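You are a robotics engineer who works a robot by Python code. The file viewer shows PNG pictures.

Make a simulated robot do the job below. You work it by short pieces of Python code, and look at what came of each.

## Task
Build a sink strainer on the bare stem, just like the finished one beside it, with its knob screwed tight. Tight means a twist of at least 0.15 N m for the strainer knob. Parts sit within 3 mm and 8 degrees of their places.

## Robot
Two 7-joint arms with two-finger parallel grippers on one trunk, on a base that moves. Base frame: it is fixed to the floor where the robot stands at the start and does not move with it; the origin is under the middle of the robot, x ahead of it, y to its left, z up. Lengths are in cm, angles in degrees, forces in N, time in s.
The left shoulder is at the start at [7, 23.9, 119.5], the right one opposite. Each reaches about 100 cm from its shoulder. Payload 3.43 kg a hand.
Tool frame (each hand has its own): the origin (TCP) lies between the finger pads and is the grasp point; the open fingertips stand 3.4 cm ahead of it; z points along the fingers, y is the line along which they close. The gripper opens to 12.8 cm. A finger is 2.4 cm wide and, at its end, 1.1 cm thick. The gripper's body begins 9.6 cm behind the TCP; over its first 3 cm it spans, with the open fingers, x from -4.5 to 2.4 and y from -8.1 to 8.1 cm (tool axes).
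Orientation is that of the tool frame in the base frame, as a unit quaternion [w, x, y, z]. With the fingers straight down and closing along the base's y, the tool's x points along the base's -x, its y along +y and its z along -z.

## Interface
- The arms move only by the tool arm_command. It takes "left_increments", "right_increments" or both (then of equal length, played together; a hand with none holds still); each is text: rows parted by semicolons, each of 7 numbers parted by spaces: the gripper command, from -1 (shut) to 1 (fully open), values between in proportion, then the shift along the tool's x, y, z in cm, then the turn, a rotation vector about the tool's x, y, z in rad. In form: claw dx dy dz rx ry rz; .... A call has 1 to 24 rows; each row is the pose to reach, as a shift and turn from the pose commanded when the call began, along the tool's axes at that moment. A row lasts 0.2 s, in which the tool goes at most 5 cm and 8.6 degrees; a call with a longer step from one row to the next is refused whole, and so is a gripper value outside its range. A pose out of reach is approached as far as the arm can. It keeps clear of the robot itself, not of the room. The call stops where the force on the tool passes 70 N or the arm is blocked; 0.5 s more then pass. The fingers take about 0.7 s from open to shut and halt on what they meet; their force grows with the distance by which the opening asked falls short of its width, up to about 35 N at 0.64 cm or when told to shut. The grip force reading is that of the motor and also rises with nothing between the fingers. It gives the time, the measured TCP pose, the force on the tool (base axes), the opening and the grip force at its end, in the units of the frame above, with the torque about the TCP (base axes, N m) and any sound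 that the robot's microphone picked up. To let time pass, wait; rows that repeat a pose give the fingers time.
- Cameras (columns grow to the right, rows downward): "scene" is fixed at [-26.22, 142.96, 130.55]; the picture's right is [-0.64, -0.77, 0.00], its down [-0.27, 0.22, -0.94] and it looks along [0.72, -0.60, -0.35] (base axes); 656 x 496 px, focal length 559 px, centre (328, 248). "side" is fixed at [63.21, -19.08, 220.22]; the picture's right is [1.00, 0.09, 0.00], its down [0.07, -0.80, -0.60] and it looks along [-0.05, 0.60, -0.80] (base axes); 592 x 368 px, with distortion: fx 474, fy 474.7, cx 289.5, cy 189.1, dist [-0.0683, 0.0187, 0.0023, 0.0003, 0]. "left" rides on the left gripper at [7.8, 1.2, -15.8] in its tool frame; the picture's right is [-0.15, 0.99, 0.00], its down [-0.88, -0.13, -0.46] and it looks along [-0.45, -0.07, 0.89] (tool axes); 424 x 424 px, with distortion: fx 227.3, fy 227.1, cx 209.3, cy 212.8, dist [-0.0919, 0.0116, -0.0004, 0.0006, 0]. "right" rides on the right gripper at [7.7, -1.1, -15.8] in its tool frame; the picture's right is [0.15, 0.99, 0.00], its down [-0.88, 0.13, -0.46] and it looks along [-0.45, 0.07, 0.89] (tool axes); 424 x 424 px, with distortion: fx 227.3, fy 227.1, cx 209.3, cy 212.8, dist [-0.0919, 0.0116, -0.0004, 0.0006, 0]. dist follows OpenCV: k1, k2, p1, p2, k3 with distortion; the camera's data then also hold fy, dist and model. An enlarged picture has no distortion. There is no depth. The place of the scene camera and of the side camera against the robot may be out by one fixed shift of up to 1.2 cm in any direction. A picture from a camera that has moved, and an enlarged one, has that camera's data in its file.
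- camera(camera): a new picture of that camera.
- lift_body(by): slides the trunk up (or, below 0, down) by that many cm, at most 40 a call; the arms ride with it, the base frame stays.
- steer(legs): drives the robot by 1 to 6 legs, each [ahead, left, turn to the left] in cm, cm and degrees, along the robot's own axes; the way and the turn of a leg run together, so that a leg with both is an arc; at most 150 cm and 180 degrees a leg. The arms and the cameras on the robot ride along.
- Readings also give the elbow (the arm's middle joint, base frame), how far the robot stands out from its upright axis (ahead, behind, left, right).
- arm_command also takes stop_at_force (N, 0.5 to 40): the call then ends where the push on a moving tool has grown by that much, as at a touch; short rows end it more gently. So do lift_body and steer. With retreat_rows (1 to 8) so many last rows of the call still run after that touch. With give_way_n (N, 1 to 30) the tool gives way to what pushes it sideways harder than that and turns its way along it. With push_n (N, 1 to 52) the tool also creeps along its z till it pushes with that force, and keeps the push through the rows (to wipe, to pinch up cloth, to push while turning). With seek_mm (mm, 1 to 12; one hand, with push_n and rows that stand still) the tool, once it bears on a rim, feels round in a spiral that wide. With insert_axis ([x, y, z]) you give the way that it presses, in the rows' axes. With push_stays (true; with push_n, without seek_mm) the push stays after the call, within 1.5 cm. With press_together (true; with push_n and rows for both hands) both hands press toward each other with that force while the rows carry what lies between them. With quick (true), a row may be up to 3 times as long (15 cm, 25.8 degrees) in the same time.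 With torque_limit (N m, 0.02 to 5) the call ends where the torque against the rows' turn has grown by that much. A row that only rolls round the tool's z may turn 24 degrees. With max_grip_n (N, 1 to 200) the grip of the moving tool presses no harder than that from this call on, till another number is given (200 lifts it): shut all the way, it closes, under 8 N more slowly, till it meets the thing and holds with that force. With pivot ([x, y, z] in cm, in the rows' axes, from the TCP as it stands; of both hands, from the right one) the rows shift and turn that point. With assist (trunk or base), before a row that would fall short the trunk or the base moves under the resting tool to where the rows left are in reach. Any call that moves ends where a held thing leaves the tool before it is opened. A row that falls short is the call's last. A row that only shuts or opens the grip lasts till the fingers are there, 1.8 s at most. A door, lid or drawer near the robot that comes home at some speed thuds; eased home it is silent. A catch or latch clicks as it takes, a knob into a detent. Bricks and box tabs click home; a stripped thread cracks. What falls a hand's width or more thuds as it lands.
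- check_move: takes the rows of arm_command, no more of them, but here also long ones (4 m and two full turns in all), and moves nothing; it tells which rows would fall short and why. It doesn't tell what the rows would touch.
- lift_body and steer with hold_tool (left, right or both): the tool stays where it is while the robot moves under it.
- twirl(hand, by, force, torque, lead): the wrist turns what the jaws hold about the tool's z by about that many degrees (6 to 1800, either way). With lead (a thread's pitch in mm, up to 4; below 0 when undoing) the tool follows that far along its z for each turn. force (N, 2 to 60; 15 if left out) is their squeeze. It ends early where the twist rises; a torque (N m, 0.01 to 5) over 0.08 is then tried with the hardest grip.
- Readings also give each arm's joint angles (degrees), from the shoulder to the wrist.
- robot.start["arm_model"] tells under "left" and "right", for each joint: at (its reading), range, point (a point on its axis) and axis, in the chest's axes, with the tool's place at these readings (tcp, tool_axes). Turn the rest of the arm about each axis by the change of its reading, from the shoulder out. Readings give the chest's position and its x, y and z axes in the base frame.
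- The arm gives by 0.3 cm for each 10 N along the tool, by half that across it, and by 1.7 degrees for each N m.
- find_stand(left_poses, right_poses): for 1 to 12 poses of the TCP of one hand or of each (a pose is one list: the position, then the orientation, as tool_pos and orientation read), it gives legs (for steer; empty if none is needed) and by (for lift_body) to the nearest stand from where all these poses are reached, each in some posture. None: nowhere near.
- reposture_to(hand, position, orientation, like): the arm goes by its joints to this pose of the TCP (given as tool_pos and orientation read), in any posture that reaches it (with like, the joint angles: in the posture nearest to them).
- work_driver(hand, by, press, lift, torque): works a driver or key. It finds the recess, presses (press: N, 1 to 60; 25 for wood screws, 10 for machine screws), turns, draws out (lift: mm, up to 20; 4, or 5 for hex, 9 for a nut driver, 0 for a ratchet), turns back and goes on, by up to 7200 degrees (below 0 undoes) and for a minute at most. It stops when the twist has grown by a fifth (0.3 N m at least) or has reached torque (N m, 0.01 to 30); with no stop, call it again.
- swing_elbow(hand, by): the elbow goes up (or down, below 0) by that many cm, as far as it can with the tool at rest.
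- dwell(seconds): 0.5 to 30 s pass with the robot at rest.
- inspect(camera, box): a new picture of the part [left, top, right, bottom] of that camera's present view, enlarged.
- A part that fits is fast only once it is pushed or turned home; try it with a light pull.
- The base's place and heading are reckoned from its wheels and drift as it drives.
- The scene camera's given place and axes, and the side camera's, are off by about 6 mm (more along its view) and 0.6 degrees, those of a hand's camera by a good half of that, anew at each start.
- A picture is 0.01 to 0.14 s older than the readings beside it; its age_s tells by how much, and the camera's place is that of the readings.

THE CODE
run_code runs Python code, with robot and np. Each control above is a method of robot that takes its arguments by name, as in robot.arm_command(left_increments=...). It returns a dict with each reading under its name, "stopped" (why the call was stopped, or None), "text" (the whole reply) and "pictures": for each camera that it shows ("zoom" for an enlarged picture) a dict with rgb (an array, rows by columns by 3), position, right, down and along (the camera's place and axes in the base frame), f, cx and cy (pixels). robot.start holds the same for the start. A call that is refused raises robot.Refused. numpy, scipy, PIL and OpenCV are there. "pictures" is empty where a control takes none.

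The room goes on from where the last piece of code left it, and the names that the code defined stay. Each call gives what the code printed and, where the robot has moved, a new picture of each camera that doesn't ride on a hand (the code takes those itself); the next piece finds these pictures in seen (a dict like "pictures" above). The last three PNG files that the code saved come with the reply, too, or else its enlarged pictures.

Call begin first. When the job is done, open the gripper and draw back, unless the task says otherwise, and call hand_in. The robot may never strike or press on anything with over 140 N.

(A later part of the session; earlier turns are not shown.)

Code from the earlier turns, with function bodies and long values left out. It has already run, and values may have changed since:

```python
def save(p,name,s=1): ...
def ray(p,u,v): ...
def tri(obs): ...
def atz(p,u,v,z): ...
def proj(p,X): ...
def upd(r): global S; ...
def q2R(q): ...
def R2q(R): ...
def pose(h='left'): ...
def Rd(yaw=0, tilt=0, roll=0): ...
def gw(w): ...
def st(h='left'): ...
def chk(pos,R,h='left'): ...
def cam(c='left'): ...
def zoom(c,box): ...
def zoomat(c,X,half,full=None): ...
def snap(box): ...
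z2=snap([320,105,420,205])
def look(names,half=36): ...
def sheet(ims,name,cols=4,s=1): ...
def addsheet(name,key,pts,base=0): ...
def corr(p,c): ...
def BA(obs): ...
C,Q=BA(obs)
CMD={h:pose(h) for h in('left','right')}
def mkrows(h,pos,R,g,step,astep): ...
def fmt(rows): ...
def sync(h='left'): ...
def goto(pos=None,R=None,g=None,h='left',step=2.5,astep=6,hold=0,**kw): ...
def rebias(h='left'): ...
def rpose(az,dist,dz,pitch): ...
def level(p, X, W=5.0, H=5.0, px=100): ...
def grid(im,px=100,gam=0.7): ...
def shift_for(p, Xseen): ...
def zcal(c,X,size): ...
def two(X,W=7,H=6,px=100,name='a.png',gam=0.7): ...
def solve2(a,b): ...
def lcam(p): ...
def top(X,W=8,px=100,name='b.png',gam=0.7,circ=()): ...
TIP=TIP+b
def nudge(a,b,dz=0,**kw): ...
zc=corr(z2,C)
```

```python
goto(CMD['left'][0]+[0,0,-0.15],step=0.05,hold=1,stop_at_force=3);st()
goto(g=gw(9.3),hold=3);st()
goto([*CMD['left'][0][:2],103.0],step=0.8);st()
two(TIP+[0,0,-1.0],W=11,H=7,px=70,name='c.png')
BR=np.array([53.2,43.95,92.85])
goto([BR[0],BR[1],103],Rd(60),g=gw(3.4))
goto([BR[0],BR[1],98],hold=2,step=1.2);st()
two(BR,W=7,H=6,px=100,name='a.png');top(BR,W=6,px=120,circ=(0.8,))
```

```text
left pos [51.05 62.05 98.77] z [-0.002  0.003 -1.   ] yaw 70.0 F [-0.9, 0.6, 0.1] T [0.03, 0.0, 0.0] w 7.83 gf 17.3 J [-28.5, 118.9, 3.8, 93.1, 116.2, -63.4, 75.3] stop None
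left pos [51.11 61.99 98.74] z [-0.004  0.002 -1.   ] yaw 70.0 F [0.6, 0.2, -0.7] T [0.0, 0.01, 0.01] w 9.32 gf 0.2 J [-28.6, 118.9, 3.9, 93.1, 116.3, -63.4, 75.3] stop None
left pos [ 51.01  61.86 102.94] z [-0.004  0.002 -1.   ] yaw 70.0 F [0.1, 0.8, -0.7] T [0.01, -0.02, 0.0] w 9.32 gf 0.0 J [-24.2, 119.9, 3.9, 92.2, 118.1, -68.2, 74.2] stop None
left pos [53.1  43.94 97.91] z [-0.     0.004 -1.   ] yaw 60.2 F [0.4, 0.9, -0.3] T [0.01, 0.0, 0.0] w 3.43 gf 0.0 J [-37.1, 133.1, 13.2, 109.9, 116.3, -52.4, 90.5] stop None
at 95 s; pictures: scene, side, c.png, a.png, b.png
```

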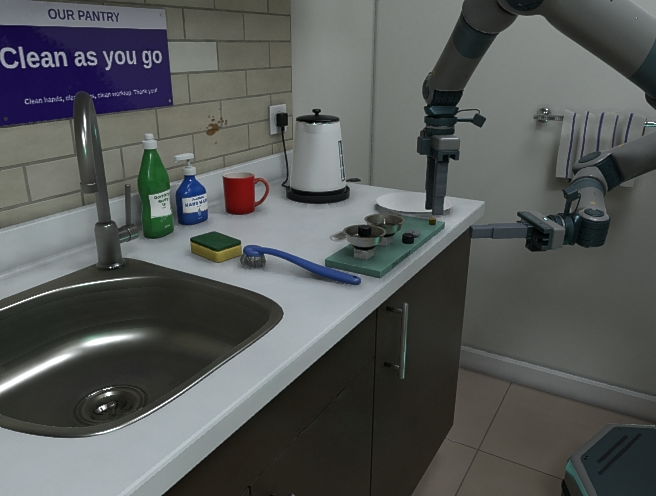

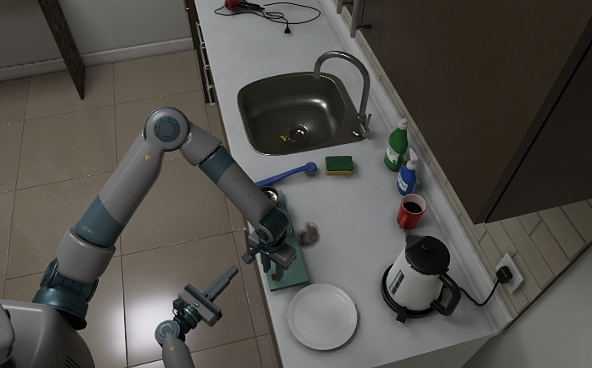

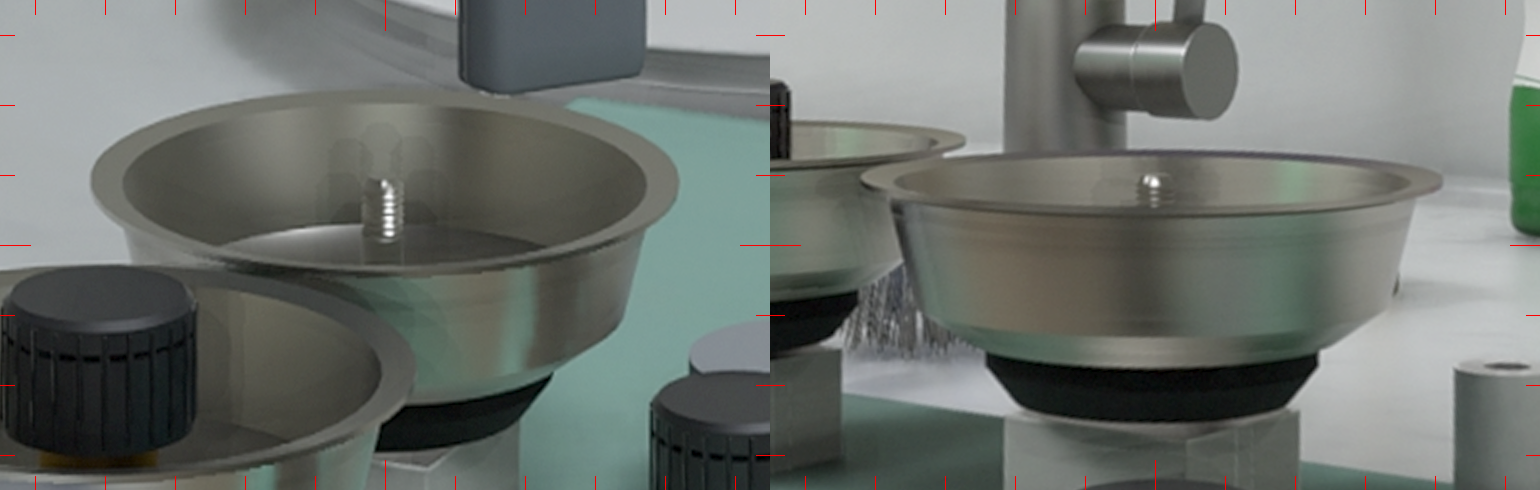

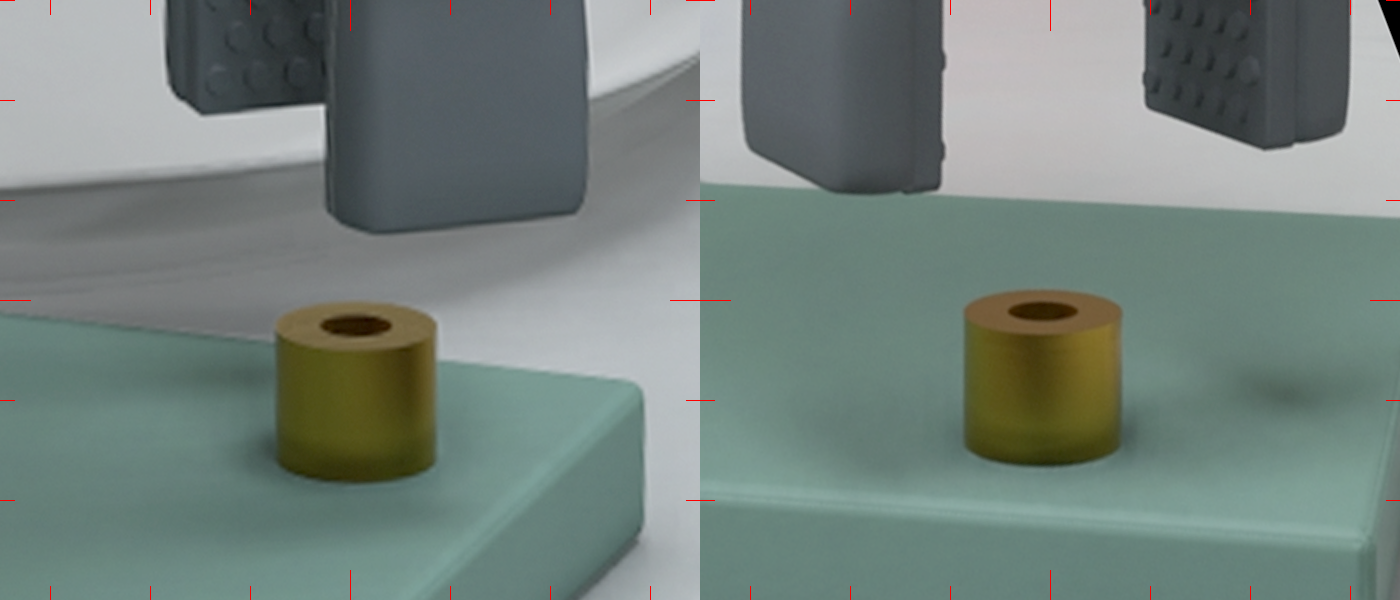

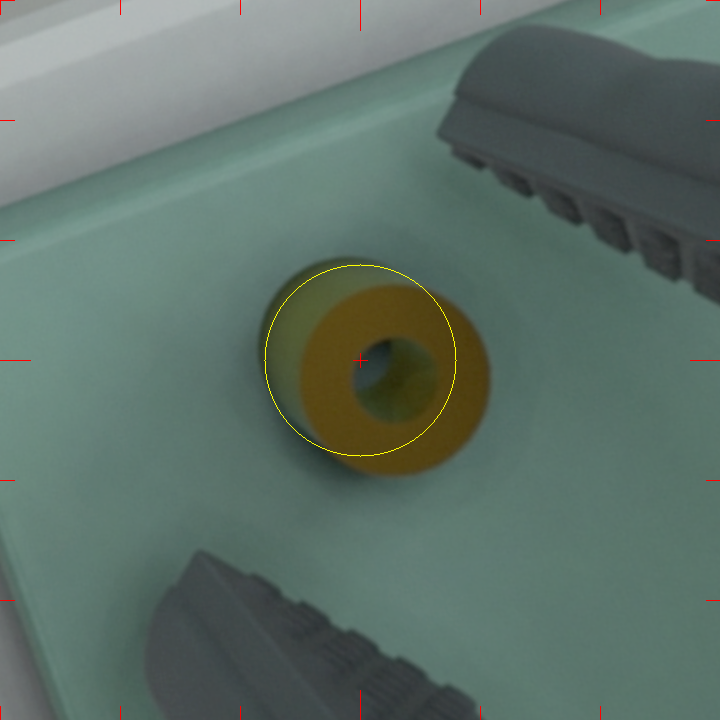

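```python
nudge(-0.18,-0.03,0,hold=0)
goto([*CMD['left'][0][:2],95.45],step=0.4,hold=1,stop_at_force=4);st()
two(BR,W=7,H=5,px=100,name='c.png')
goto(g=gw(2.2),hold=2)
goto(g=-1,hold=4,max_grip_n=15);st()
goto([*CMD['left'][0][:2],97],step=0.5)
goto([*CMD['left'][0][:2],102.5],step=1.5)
goto([51.08,61.95,102.5],Rd(95),step=1.5)
goto([51.08,61.95,101.5],step=0.5,hold=2);st()
two(TIP+[0,0,0.7],W=6,H=5,px=120,name='a.png',gam=0.6);top(TIP+[0,0,2.1],W=5,px=140,circ=(0.8,))
```

```text
left pos [53.25 44.08 95.45] z [-0.     0.004 -1.   ] yaw 60.2 F [0.3, 0.2, 0.0] T [0.02, 0.0, 0.01] w 3.43 gf 0.1 J [-40.4, 133.1, 13.1, 109.6, 114.5, -49.5, 91.4] stop None
left pos [53.23 44.07 95.49] z [ 0.     0.007 -1.   ] yaw 60.2 F [-0.2, 0.5, 0.1] T [-0.02, 0.01, 0.0] w 1.51 gf 13.3 J [-40.3, 133.2, 13.0, 109.7, 114.3, -49.4, 91.6] stop None
left pos [ 50.89  61.8  101.61] z [-0.002  0.004 -1.   ] yaw 95.0 F [0.5, 0.7, -0.3] T [0.02, -0.03, 0.02] w 1.51 gf 13.1 J [-24.9, 123.2, -0.8, 92.8, 121.7, -62.8, 97.4] stop None
at 106 s; pictures: scene, side, c.png, a.png, b.png
```

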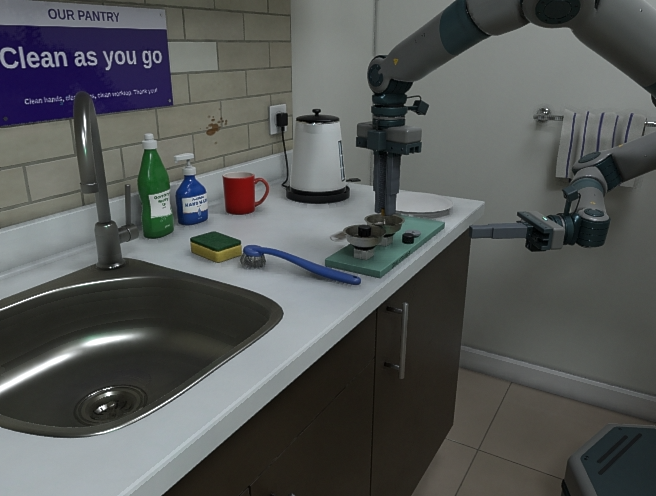

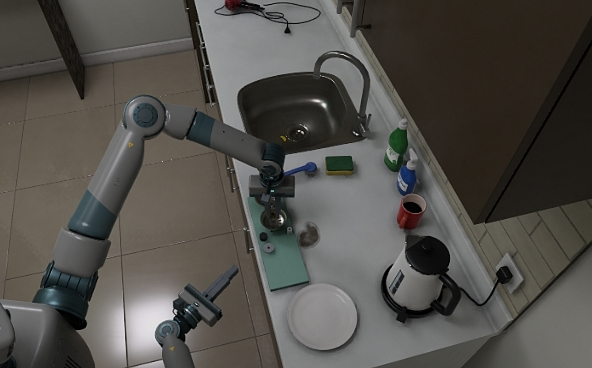

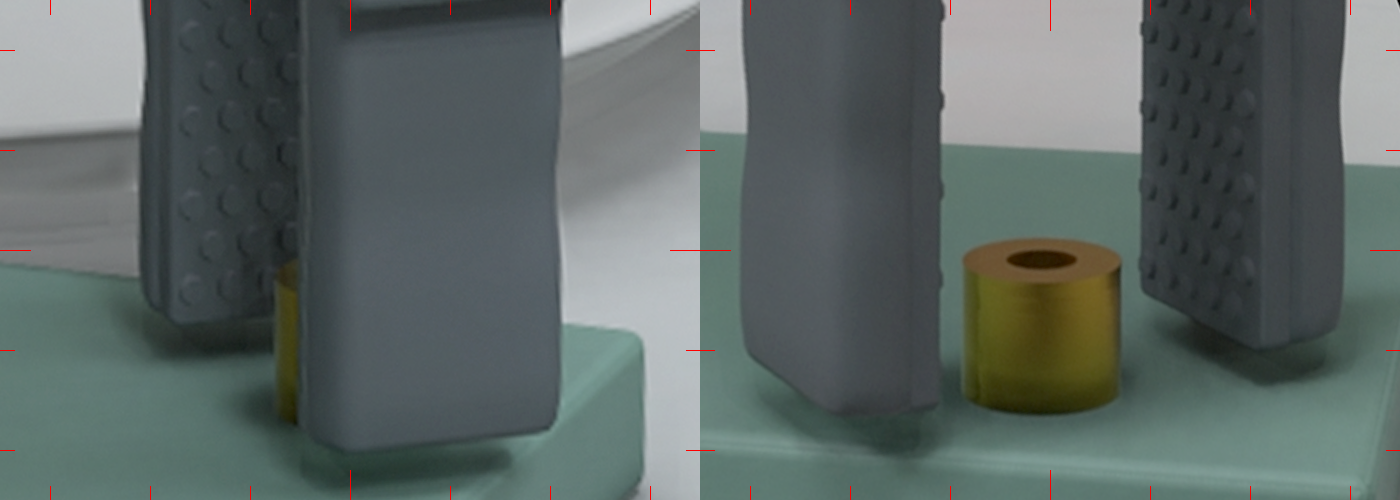

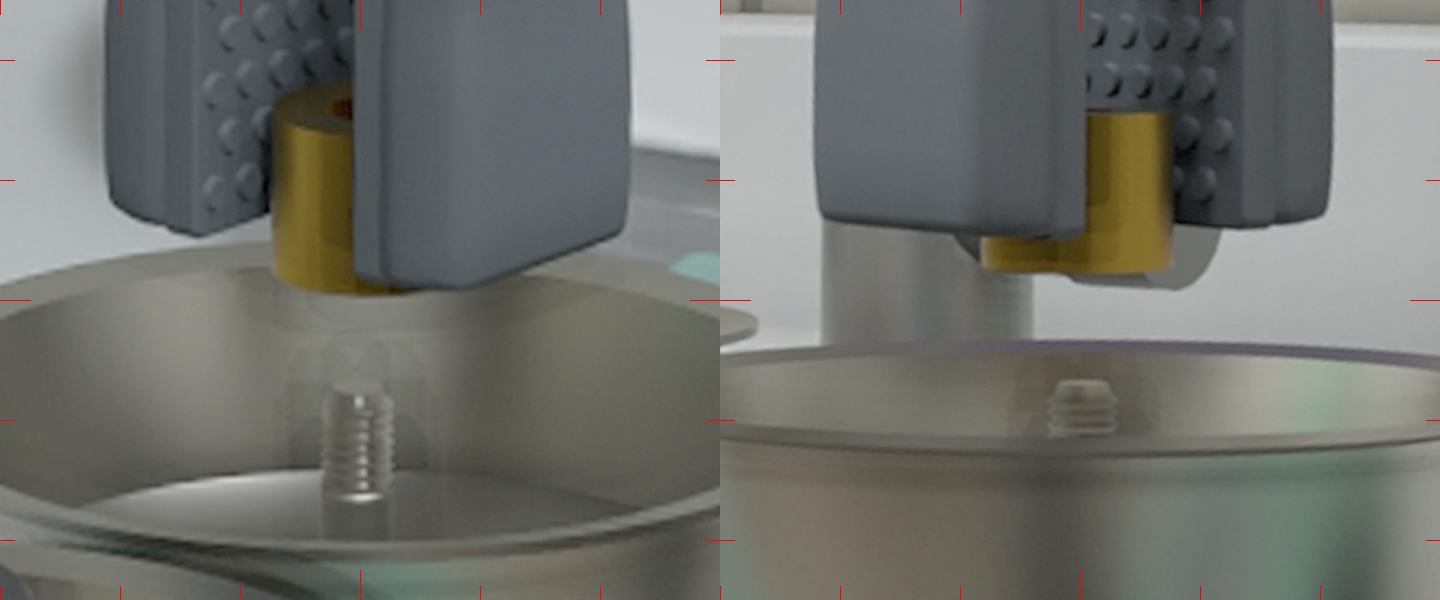

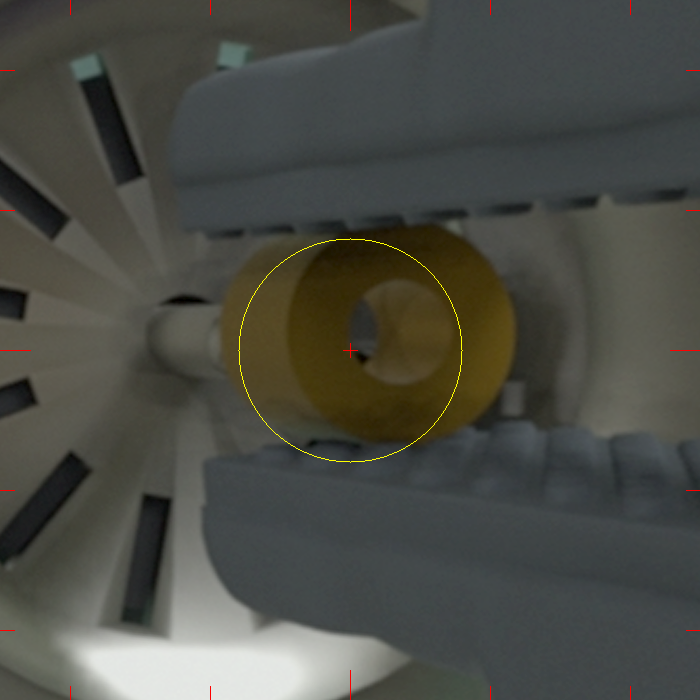

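```python
nudge(-0.09,0.04,-0.74);st()
two(TIP+[0,0,0.3],W=5,H=4,px=140,name='a.png',gam=0.6)
```

```text
left pos [ 51.21  62.01 100.71] z [-0.002  0.004 -1.   ] yaw 95.0 F [0.9, 0.1, -0.2] T [-0.01, 0.02, 0.01] w 1.51 gf 12.6 J [-26.0, 123.0, -0.5, 92.6, 121.5, -62.1, 97.4] stop None
at 107 s; pictures: scene, side, a.png
```

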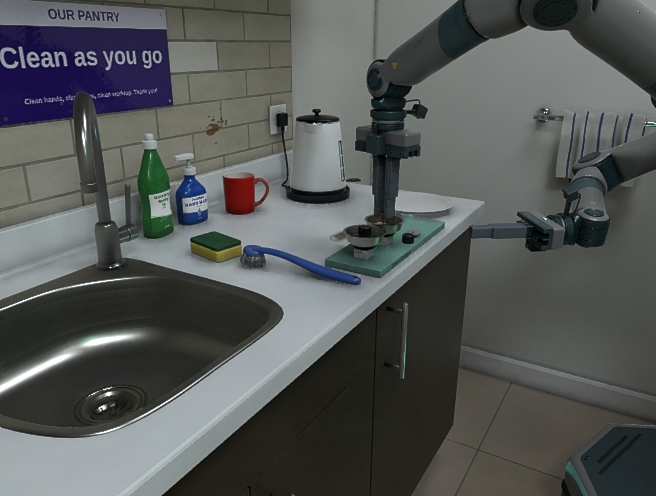

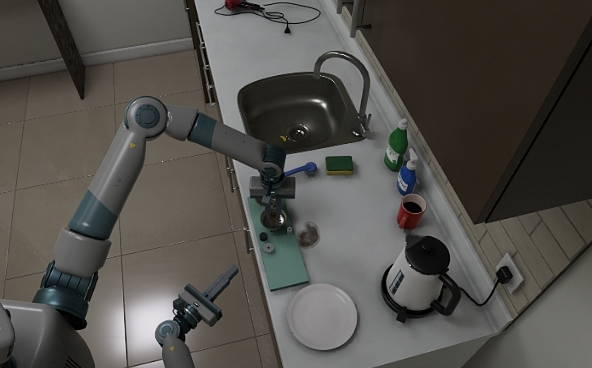

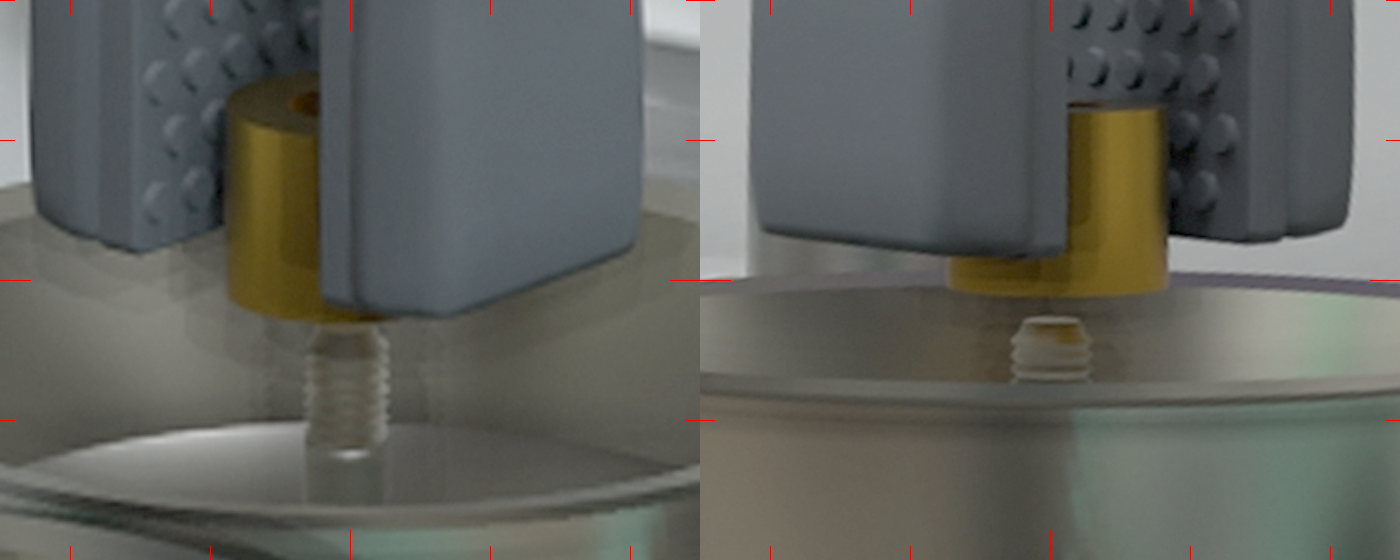

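```python
nudge(0.04,-0.03,0,hold=1);print(CMD['left'][0])
r=goto(CMD['left'][0]+[0,0,-1.0],step=0.08,stop_at_force=3);st()
if not r['stopped']:
    r=goto(CMD['left'][0]+[0,0,-1.3],step=0.12,stop_at_force=3);st()
two(TIP+[0,0,-0.6],W=7,H=5,px=100,name='a.png',gam=0.6);top(TIP+[0,0,-0.8],W=5,px=140,circ=(0.8,))
```

```text
[ 51.11552872  61.98518326 100.76      ]
left pos [51.01 62.11 99.69] z [-0.002  0.004 -1.   ] yaw 95.0 F [1.1, 0.4, -0.9] T [0.04, -0.01, -0.02] w 1.51 gf 13.0 J [-27.0, 122.6, -0.3, 92.9, 120.9, -61.0, 97.8] stop None
left pos [51.07 61.93 98.37] z [-0.002  0.004 -1.   ] yaw 95.0 F [1.0, -0.7, 0.0] T [0.01, -0.01, 0.0] w 1.51 gf 12.4 J [-28.3, 122.2, -0.3, 93.3, 120.2, -59.7, 98.2] stop None
at 113 s; pictures: scene, side, a.png, b.png
```

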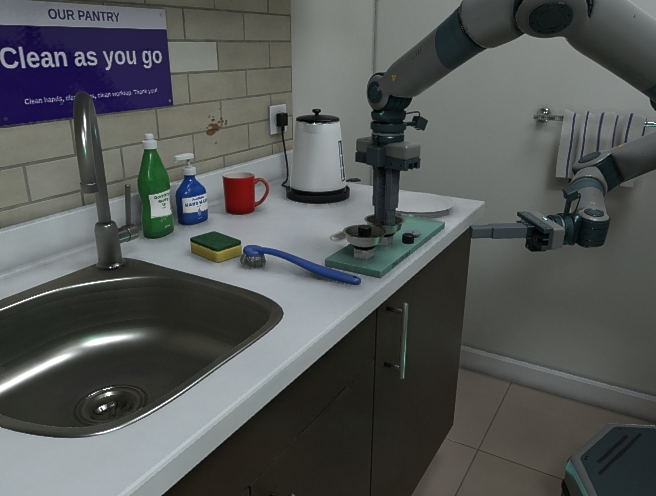

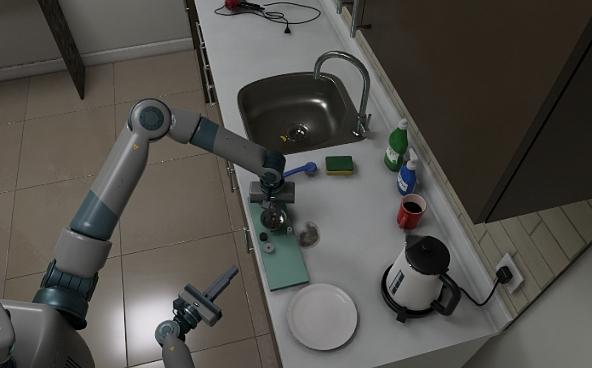

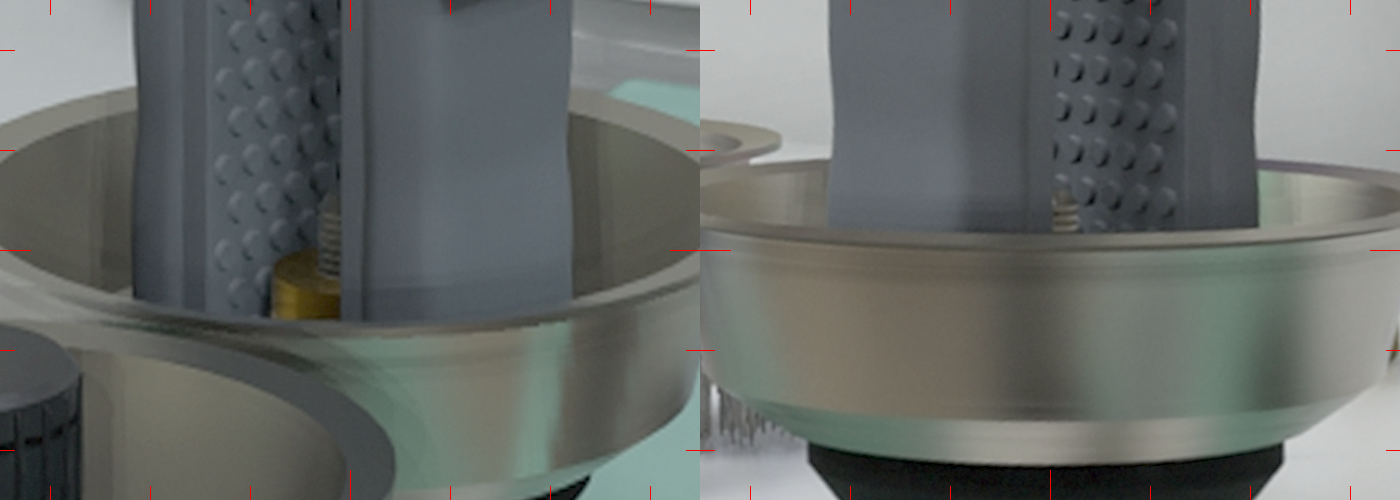

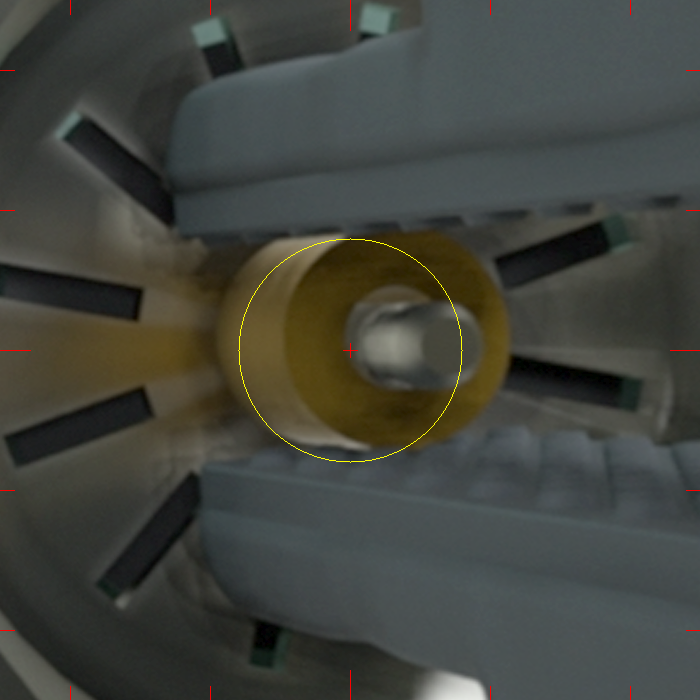

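```python
goto(CMD['left'][0]+[0,0,-0.05],hold=1)
goto(g=gw(2.5),hold=3);st()
goto([*CMD['left'][0][:2],103.0],step=0.8);st()
two(TIP+[0,0,-0.6],W=7,H=5,px=100,name='c.png',gam=0.6)
KN=np.array([48.3,57.5,93.1])
goto([49,58.5,104],Rd(60),g=1,hold=2);st()
two(KN,W=9,H=8,px=80,name='a.png');top(KN,W=14,px=60,circ=(1.3,))
```

```text
left pos [51.19 61.92 98.42] z [-0.002  0.004 -1.   ] yaw 95.0 F [0.6, -0.9, -0.7] T [-0.04, 0.02, -0.02] w 2.53 gf 0.0 J [-28.5, 122.1, -0.1, 93.0, 120.3, -59.8, 98.0] stop None
left pos [ 51.09  62.04 103.  ] z [-0.002  0.004 -1.   ] yaw 94.9 F [-0.7, -0.3, 0.5] T [0.01, 0.01, 0.01] w 2.53 gf 0.0 J [-24.0, 123.5, -0.5, 92.1, 122.5, -64.4, 96.7] stop None
left pos [ 48.96  58.49 104.04] z [-0.003  0.005 -1.   ] yaw 59.9 F [0.4, 0.5, 0.0] T [-0.03, -0.01, 0.01] w 12.79 gf 0.1 J [-17.8, 120.2, 1.2, 100.4, 116.4, -68.1, 70.4] stop None
at 118 s; pictures: scene, side, c.png, a.png, b.png
```

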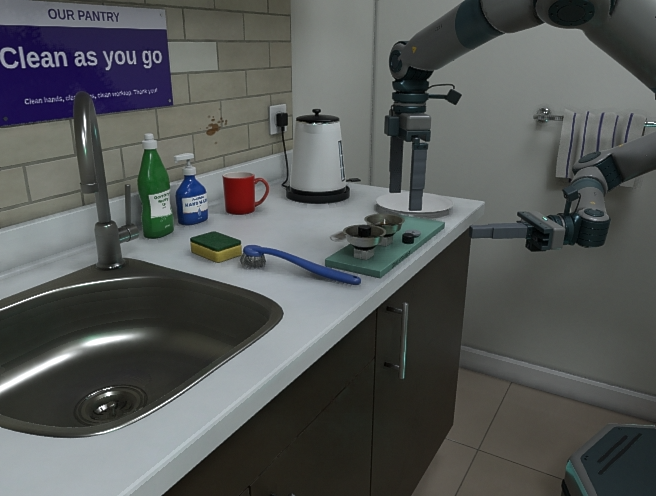

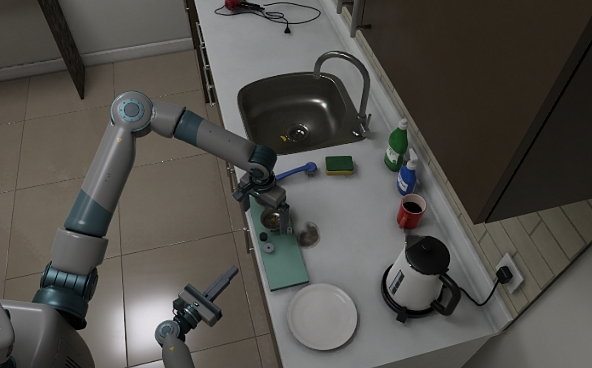

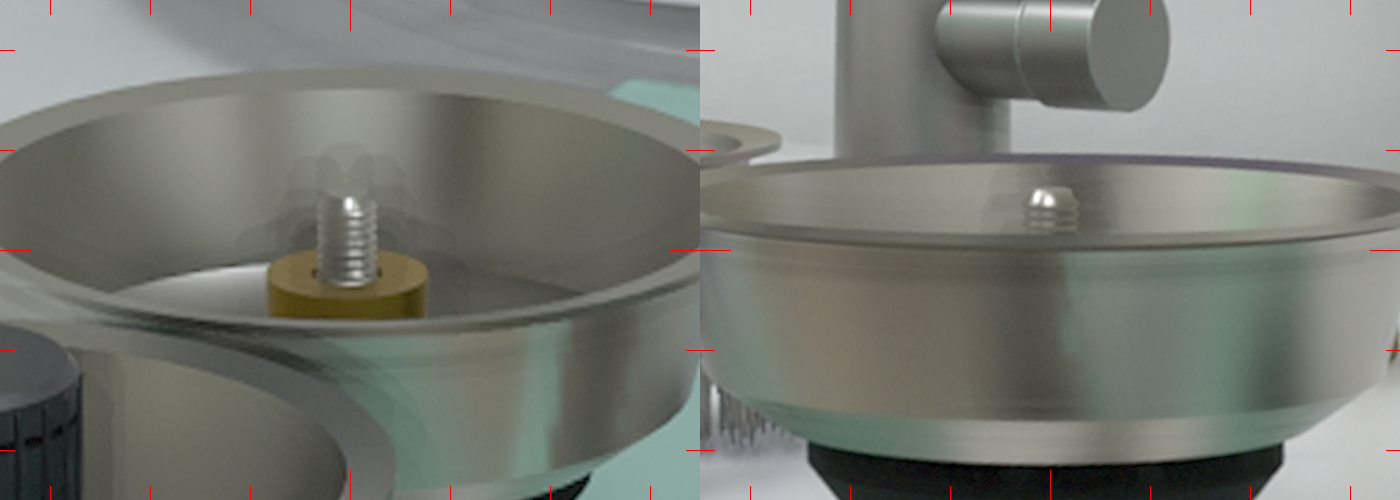

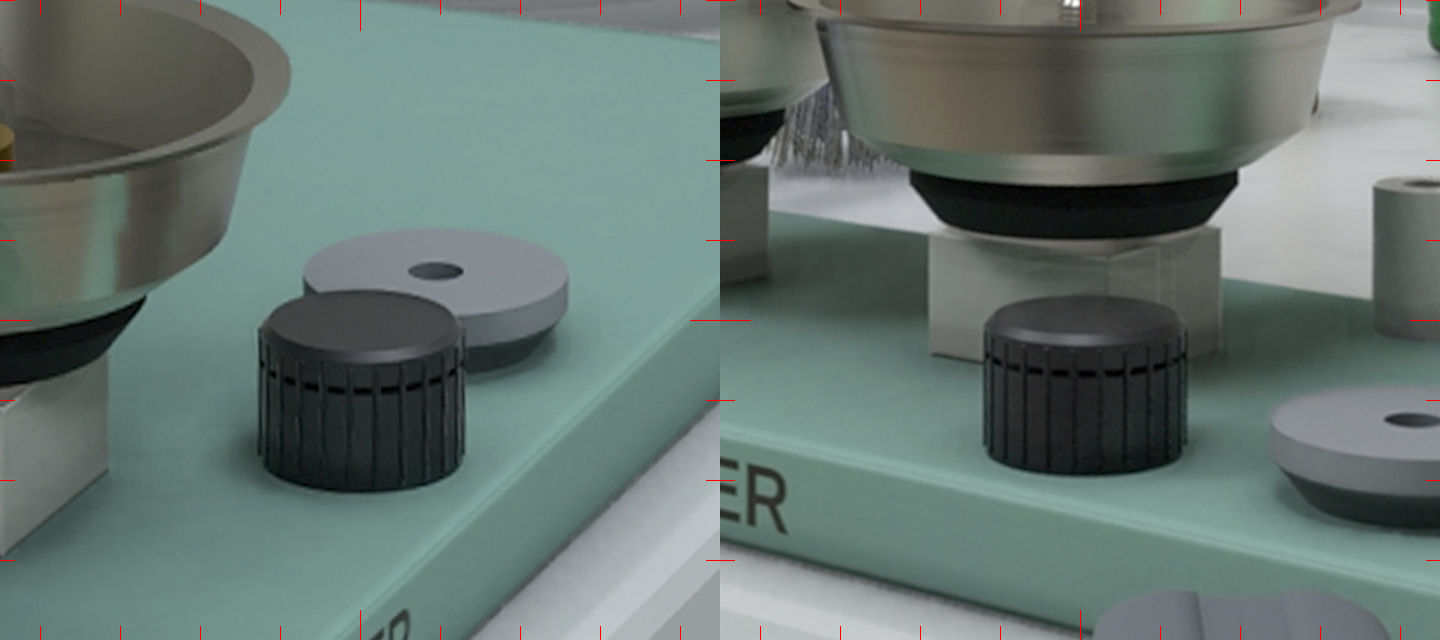

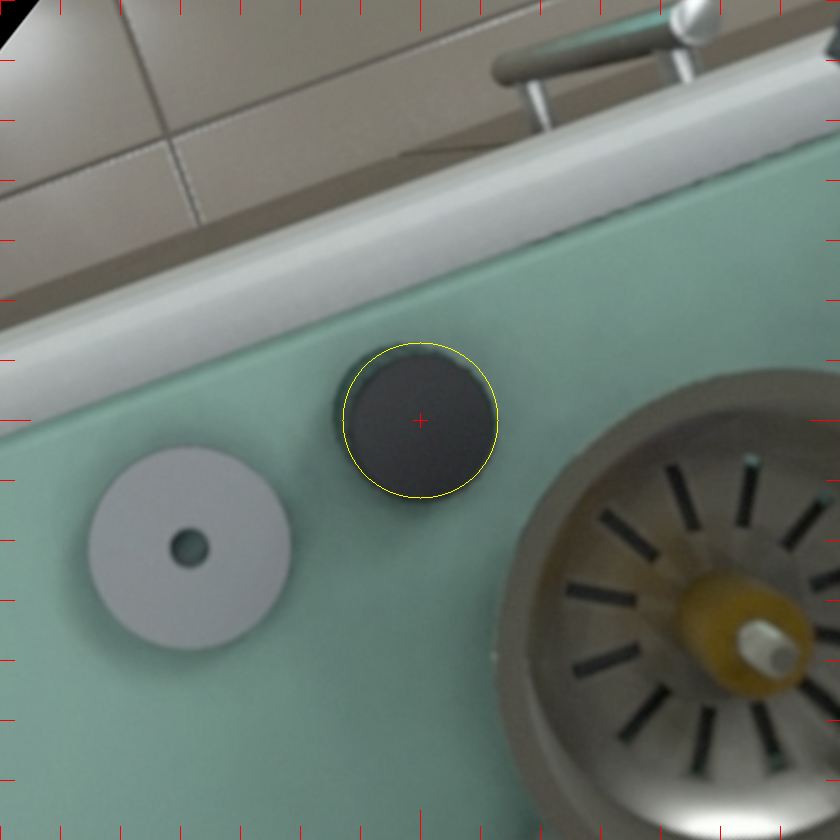

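```python
KN=np.array([48.33,57.45,93.08]);ZB=91.42
def fpts(w):
    out=[]
    for s in(1,-1):
        for z in np.arange(3.4,-6,-0.2):
            wide=z<-0.6;hw=1.5 if wide else 1.2;th=1.6 if wide else 1.1
            for x in np.linspace(-hw,hw,7):
                for y in np.linspace(0,th,4): out.append([x,s*(w/2+y),z])
    return np.array(out)
def clear(p,R,w):
    X=fpts(w)@R.T+p;out={}
    r=np.hypot(X[:,0]-TIP[0],X[:,1]-TIP[1]);prof=np.array([[2.0,93.4],[2.4,93.9],[2.6,94.35],[3.4,94.9],[3.6,95.7],[3.8,96.5],[4.2,96.5],[4.2,96.62]])
    pr_=np.vstack([np.linspace(prof[i],prof[i+1],8) for i in range(len(prof)-1)])
    out['basket']=np.min(np.hypot(r[:,None]-pr_[:,0],X[:,2:3]-pr_[:,1]))
    rg=np.hypot(X[:,0]-50.5,X[:,1]-53.65);out['grey']=np.min(np.hypot(np.maximum(rg-1.7,0),np.maximum(X[:,2]-92.32,0)))
    out['block']=np.min(np.hypot(np.maximum(r-2.3,0),np.maximum(X[:,2]-93.3,0)));out['board']=X[:,2].min()-ZB
    return {k:round(float(v),2) for k,v in out.items()}
for yaw in(70,80,90):
    for tl in(-20,-28):
        R=Rd(yaw,tl);p=np.array([KN[0],KN[1],92.25])-R@[0,0,3.4]+R@[0.15,0,0]
        print(yaw,tl,p.round(2),clear(p,R,3.4),chk(p,R))
```

```text
70 -20 [47.88 56.22 95.39] {'basket': 1.04, 'grey': 0.0, 'block': 1.86, 'board': 0.37} every row is in reach
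70 -28 [47.74 55.83 95.18] {'basket': 1.63, 'grey': 0.0, 'block': 1.92, 'board': 0.2} every row is in reach
80 -20 [48.1  56.17 95.39] {'basket': 0.74, 'grey': 0.19, 'block': 1.55, 'board': 0.37} every row is in reach
80 -28 [48.03 55.75 95.18] {'basket': 1.33, 'grey': 0.1, 'block': 1.61, 'board': 0.2} every row is in reach
90 -20 [48.33 56.15 95.39] {'basket': 0.31, 'grey': 0.6, 'block': 1.12, 'board': 0.37} every row is in reach
90 -28 [48.33 55.72 95.18] {'basket': 0.9, 'grey': 0.48, 'block': 1.18, 'board': 0.2} every row is in reach
at 118 s; pictures: scene, side
```

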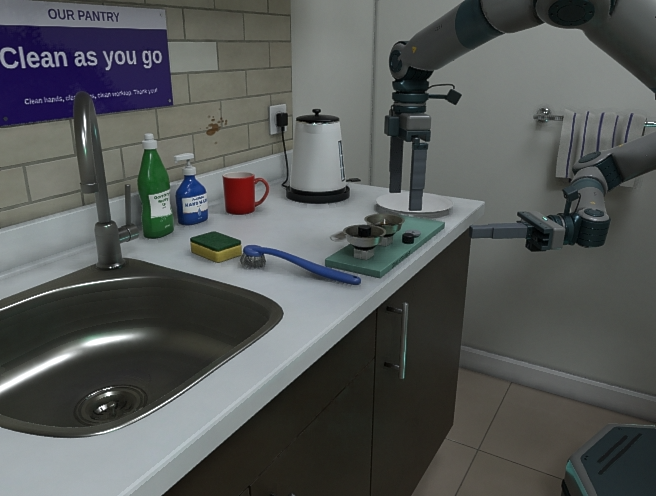

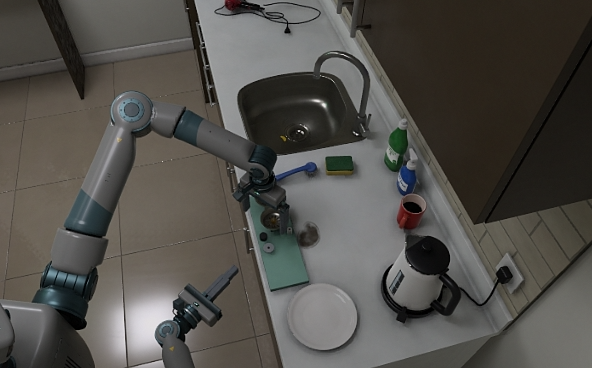

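```python
RK=Rd(87,-24);pk=np.array([KN[0],KN[1],92.2])-RK@[0,0,3.4]+RK@[0.1,0,0]
for s in(6,4,2,1,0): print(s,clear(pk-s*RK[:,2],RK,3.4))
goto(pk-8*RK[:,2],RK,g=gw(3.4),step=1.5,astep=5,hold=1);st()
goto(pk-2*RK[:,2],step=0.5,hold=1,stop_at_force=3);st()
two(KN+[0,0,1.5],W=9,H=8,px=80,name='a.png');top(KN,W=10,px=70,circ=(1.3,))
```

```text
6 {'basket': 2.34, 'grey': 4.83, 'block': 6.08, 'board': 5.73}
4 {'basket': 1.0, 'grey': 3.01, 'block': 4.16, 'board': 3.91}
2 {'basket': 0.97, 'grey': 1.18, 'block': 2.37, 'board': 2.08}
1 {'basket': 0.97, 'grey': 0.47, 'block': 1.68, 'board': 1.16}
0 {'basket': 0.71, 'grey': 0.47, 'block': 1.25, 'board': 0.25}
left pos [ 47.81  52.87 102.37] z [ 0.025  0.406 -0.913] yaw 86.9 F [-1.2, 0.3, -0.4] T [-0.02, 0.0, 0.01] w 8.4 gf 0.1 J [-26.0, 133.6, 4.6, 120.4, 92.9, -64.0, 132.8] stop None
left pos [48.24 55.2  97.13] z [ 0.019  0.406 -0.914] yaw 86.9 F [0.2, 0.9, 0.3] T [-0.01, -0.02, -0.01] w 3.44 gf 0.3 J [-32.3, 130.9, 3.1, 118.0, 86.7, -60.4, 134.5] stop None
at 124 s; pictures: scene, side, a.png, b.png
```

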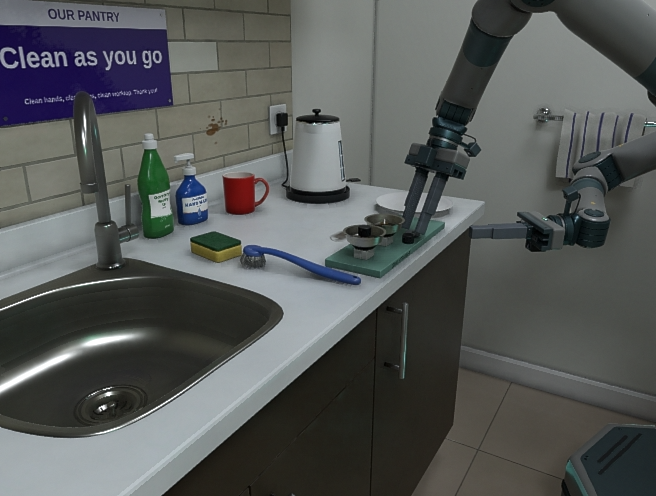

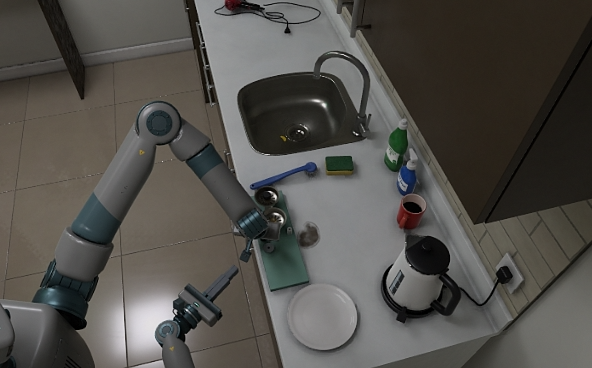

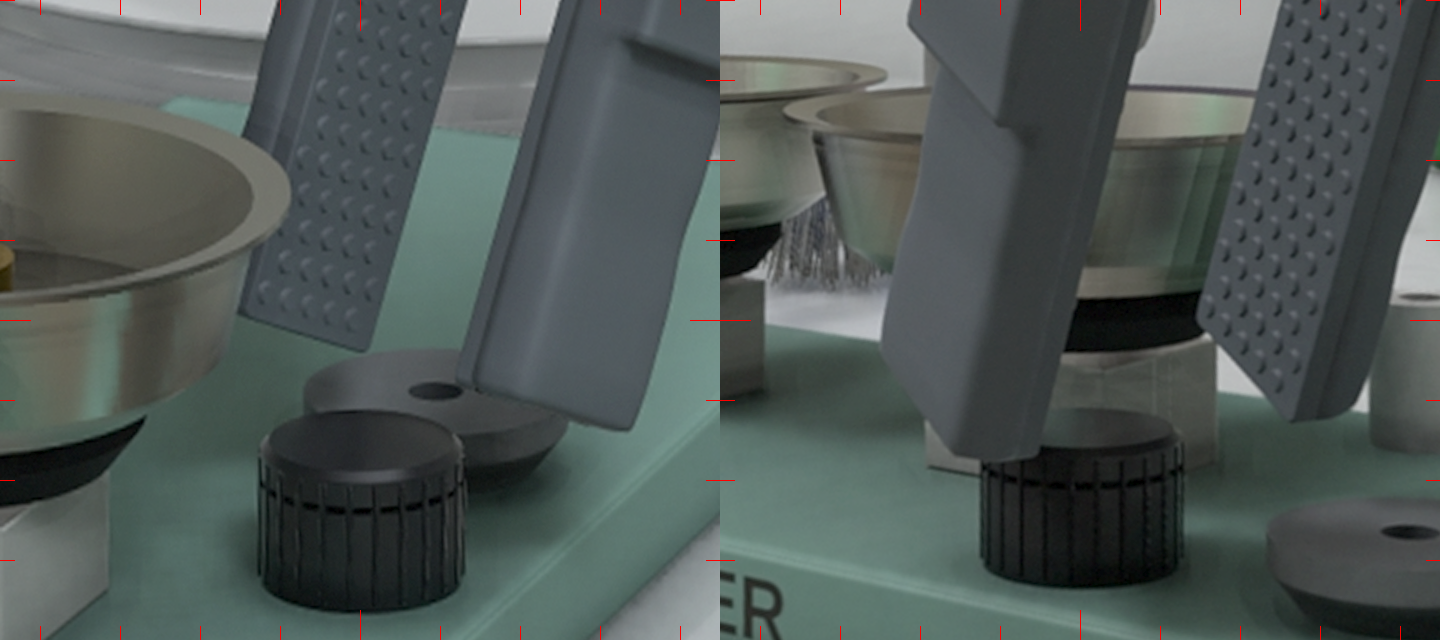

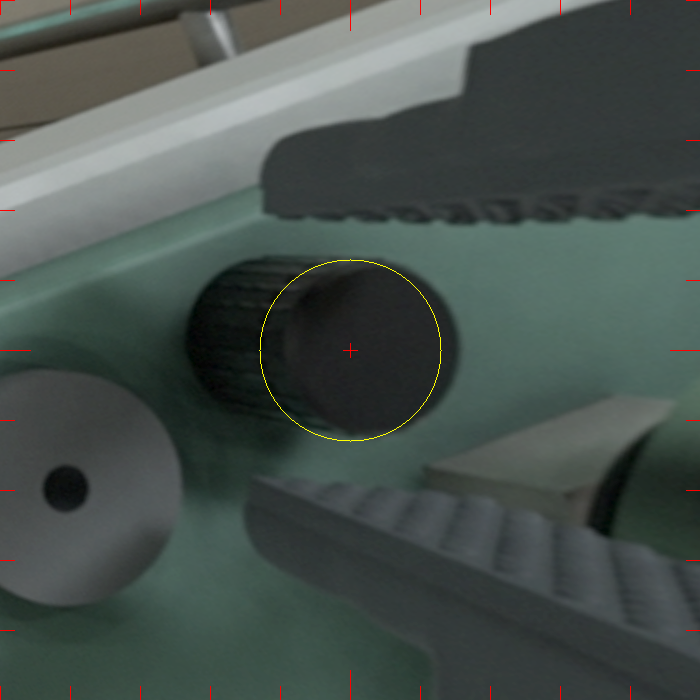

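```python
r=goto(pk,step=0.2,hold=1,stop_at_force=3);st()
if not r['stopped']:
    goto(g=-1,hold=5,max_grip_n=15);st()
two(KN+[0,0,1.0],W=9,H=8,px=80,name='a.png')
```

```text
left pos [48.21 56.09 95.2 ] z [ 0.019  0.406 -0.914] yaw 86.9 F [0.2, 0.4, -0.3] T [0.03, 0.02, -0.01] w 3.44 gf 0.0 J [-34.6, 130.0, 2.9, 117.2, 84.6, -59.2, 135.3] stop None
left pos [48.26 56.06 95.23] z [ 0.019  0.409 -0.912] yaw 87.0 F [-0.4, -1.0, 1.3] T [0.02, -0.03, -0.01] w 2.44 gf 12.7 J [-34.7, 130.1, 3.0, 117.1, 84.5, -59.2, 135.5] stop None
at 128 s; pictures: scene, side, a.png
```

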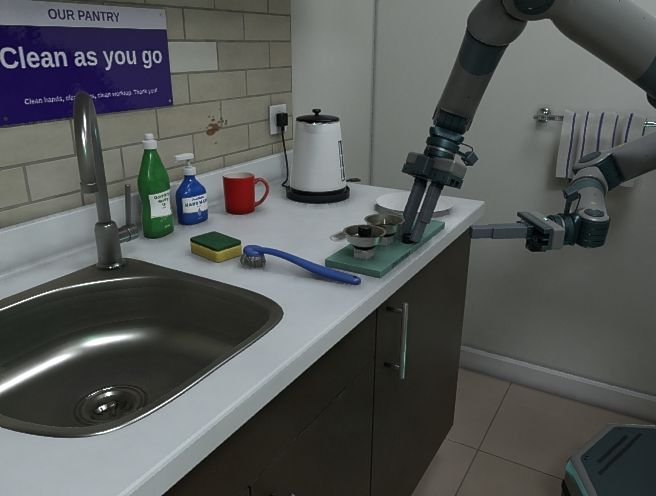

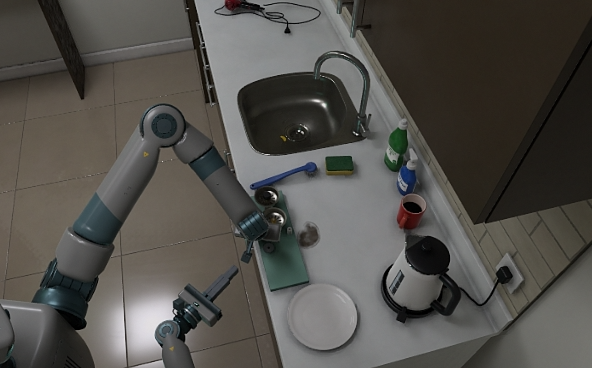

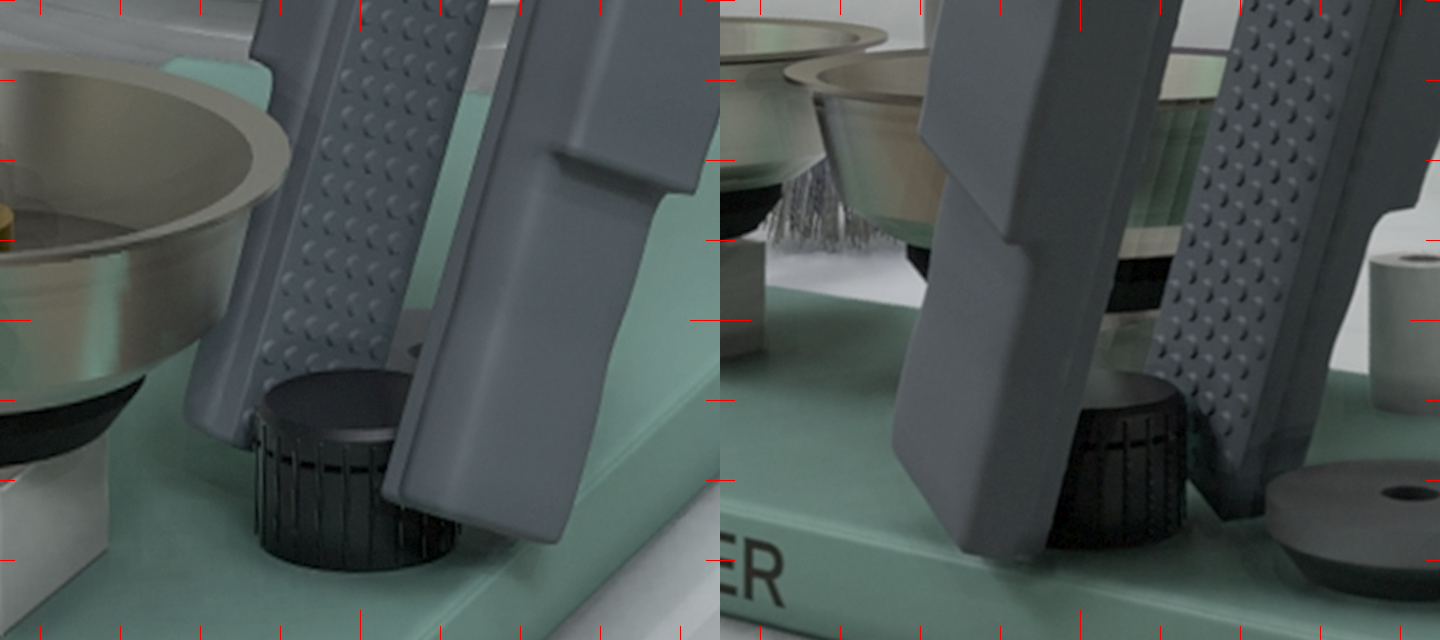

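```python
goto(pk-3*RK[:,2],step=0.3,hold=1);st()
sh=np.array([55.0-KN[0],49.5-KN[1],0])
goto(pk+sh+[0,0,2.7],step=1.0,hold=1);st()
goto(pk+sh+[0,0,0.5],step=0.4,hold=1);st()
K2=KN+sh
two(K2,W=7,H=6,px=100,name='a.png')
```

```text
left pos [48.21 54.85 97.91] z [ 0.021  0.407 -0.913] yaw 86.9 F [0.8, -0.3, 0.0] T [-0.02, -0.06, 0.01] w 2.44 gf 13.1 J [-31.5, 131.3, 3.6, 118.5, 87.6, -61.2, 134.5] stop None
left pos [54.89 48.2  97.73] z [ 0.019  0.406 -0.914] yaw 87.1 F [-0.5, 0.1, -1.1] T [0.01, 0.0, -0.04] w 2.44 gf 12.7 J [-44.5, 135.9, 20.9, 111.4, 91.9, -67.2, 137.5] stop None
left pos [55.   48.11 95.59] z [ 0.019  0.409 -0.912] yaw 86.9 F [0.4, -0.1, -0.4] T [0.02, 0.0, -0.02] w 2.44 gf 12.8 J [-47.1, 136.3, 20.7, 111.1, 90.2, -65.5, 139.2] stop None
at 135 s; pictures: scene, side, a.png
```

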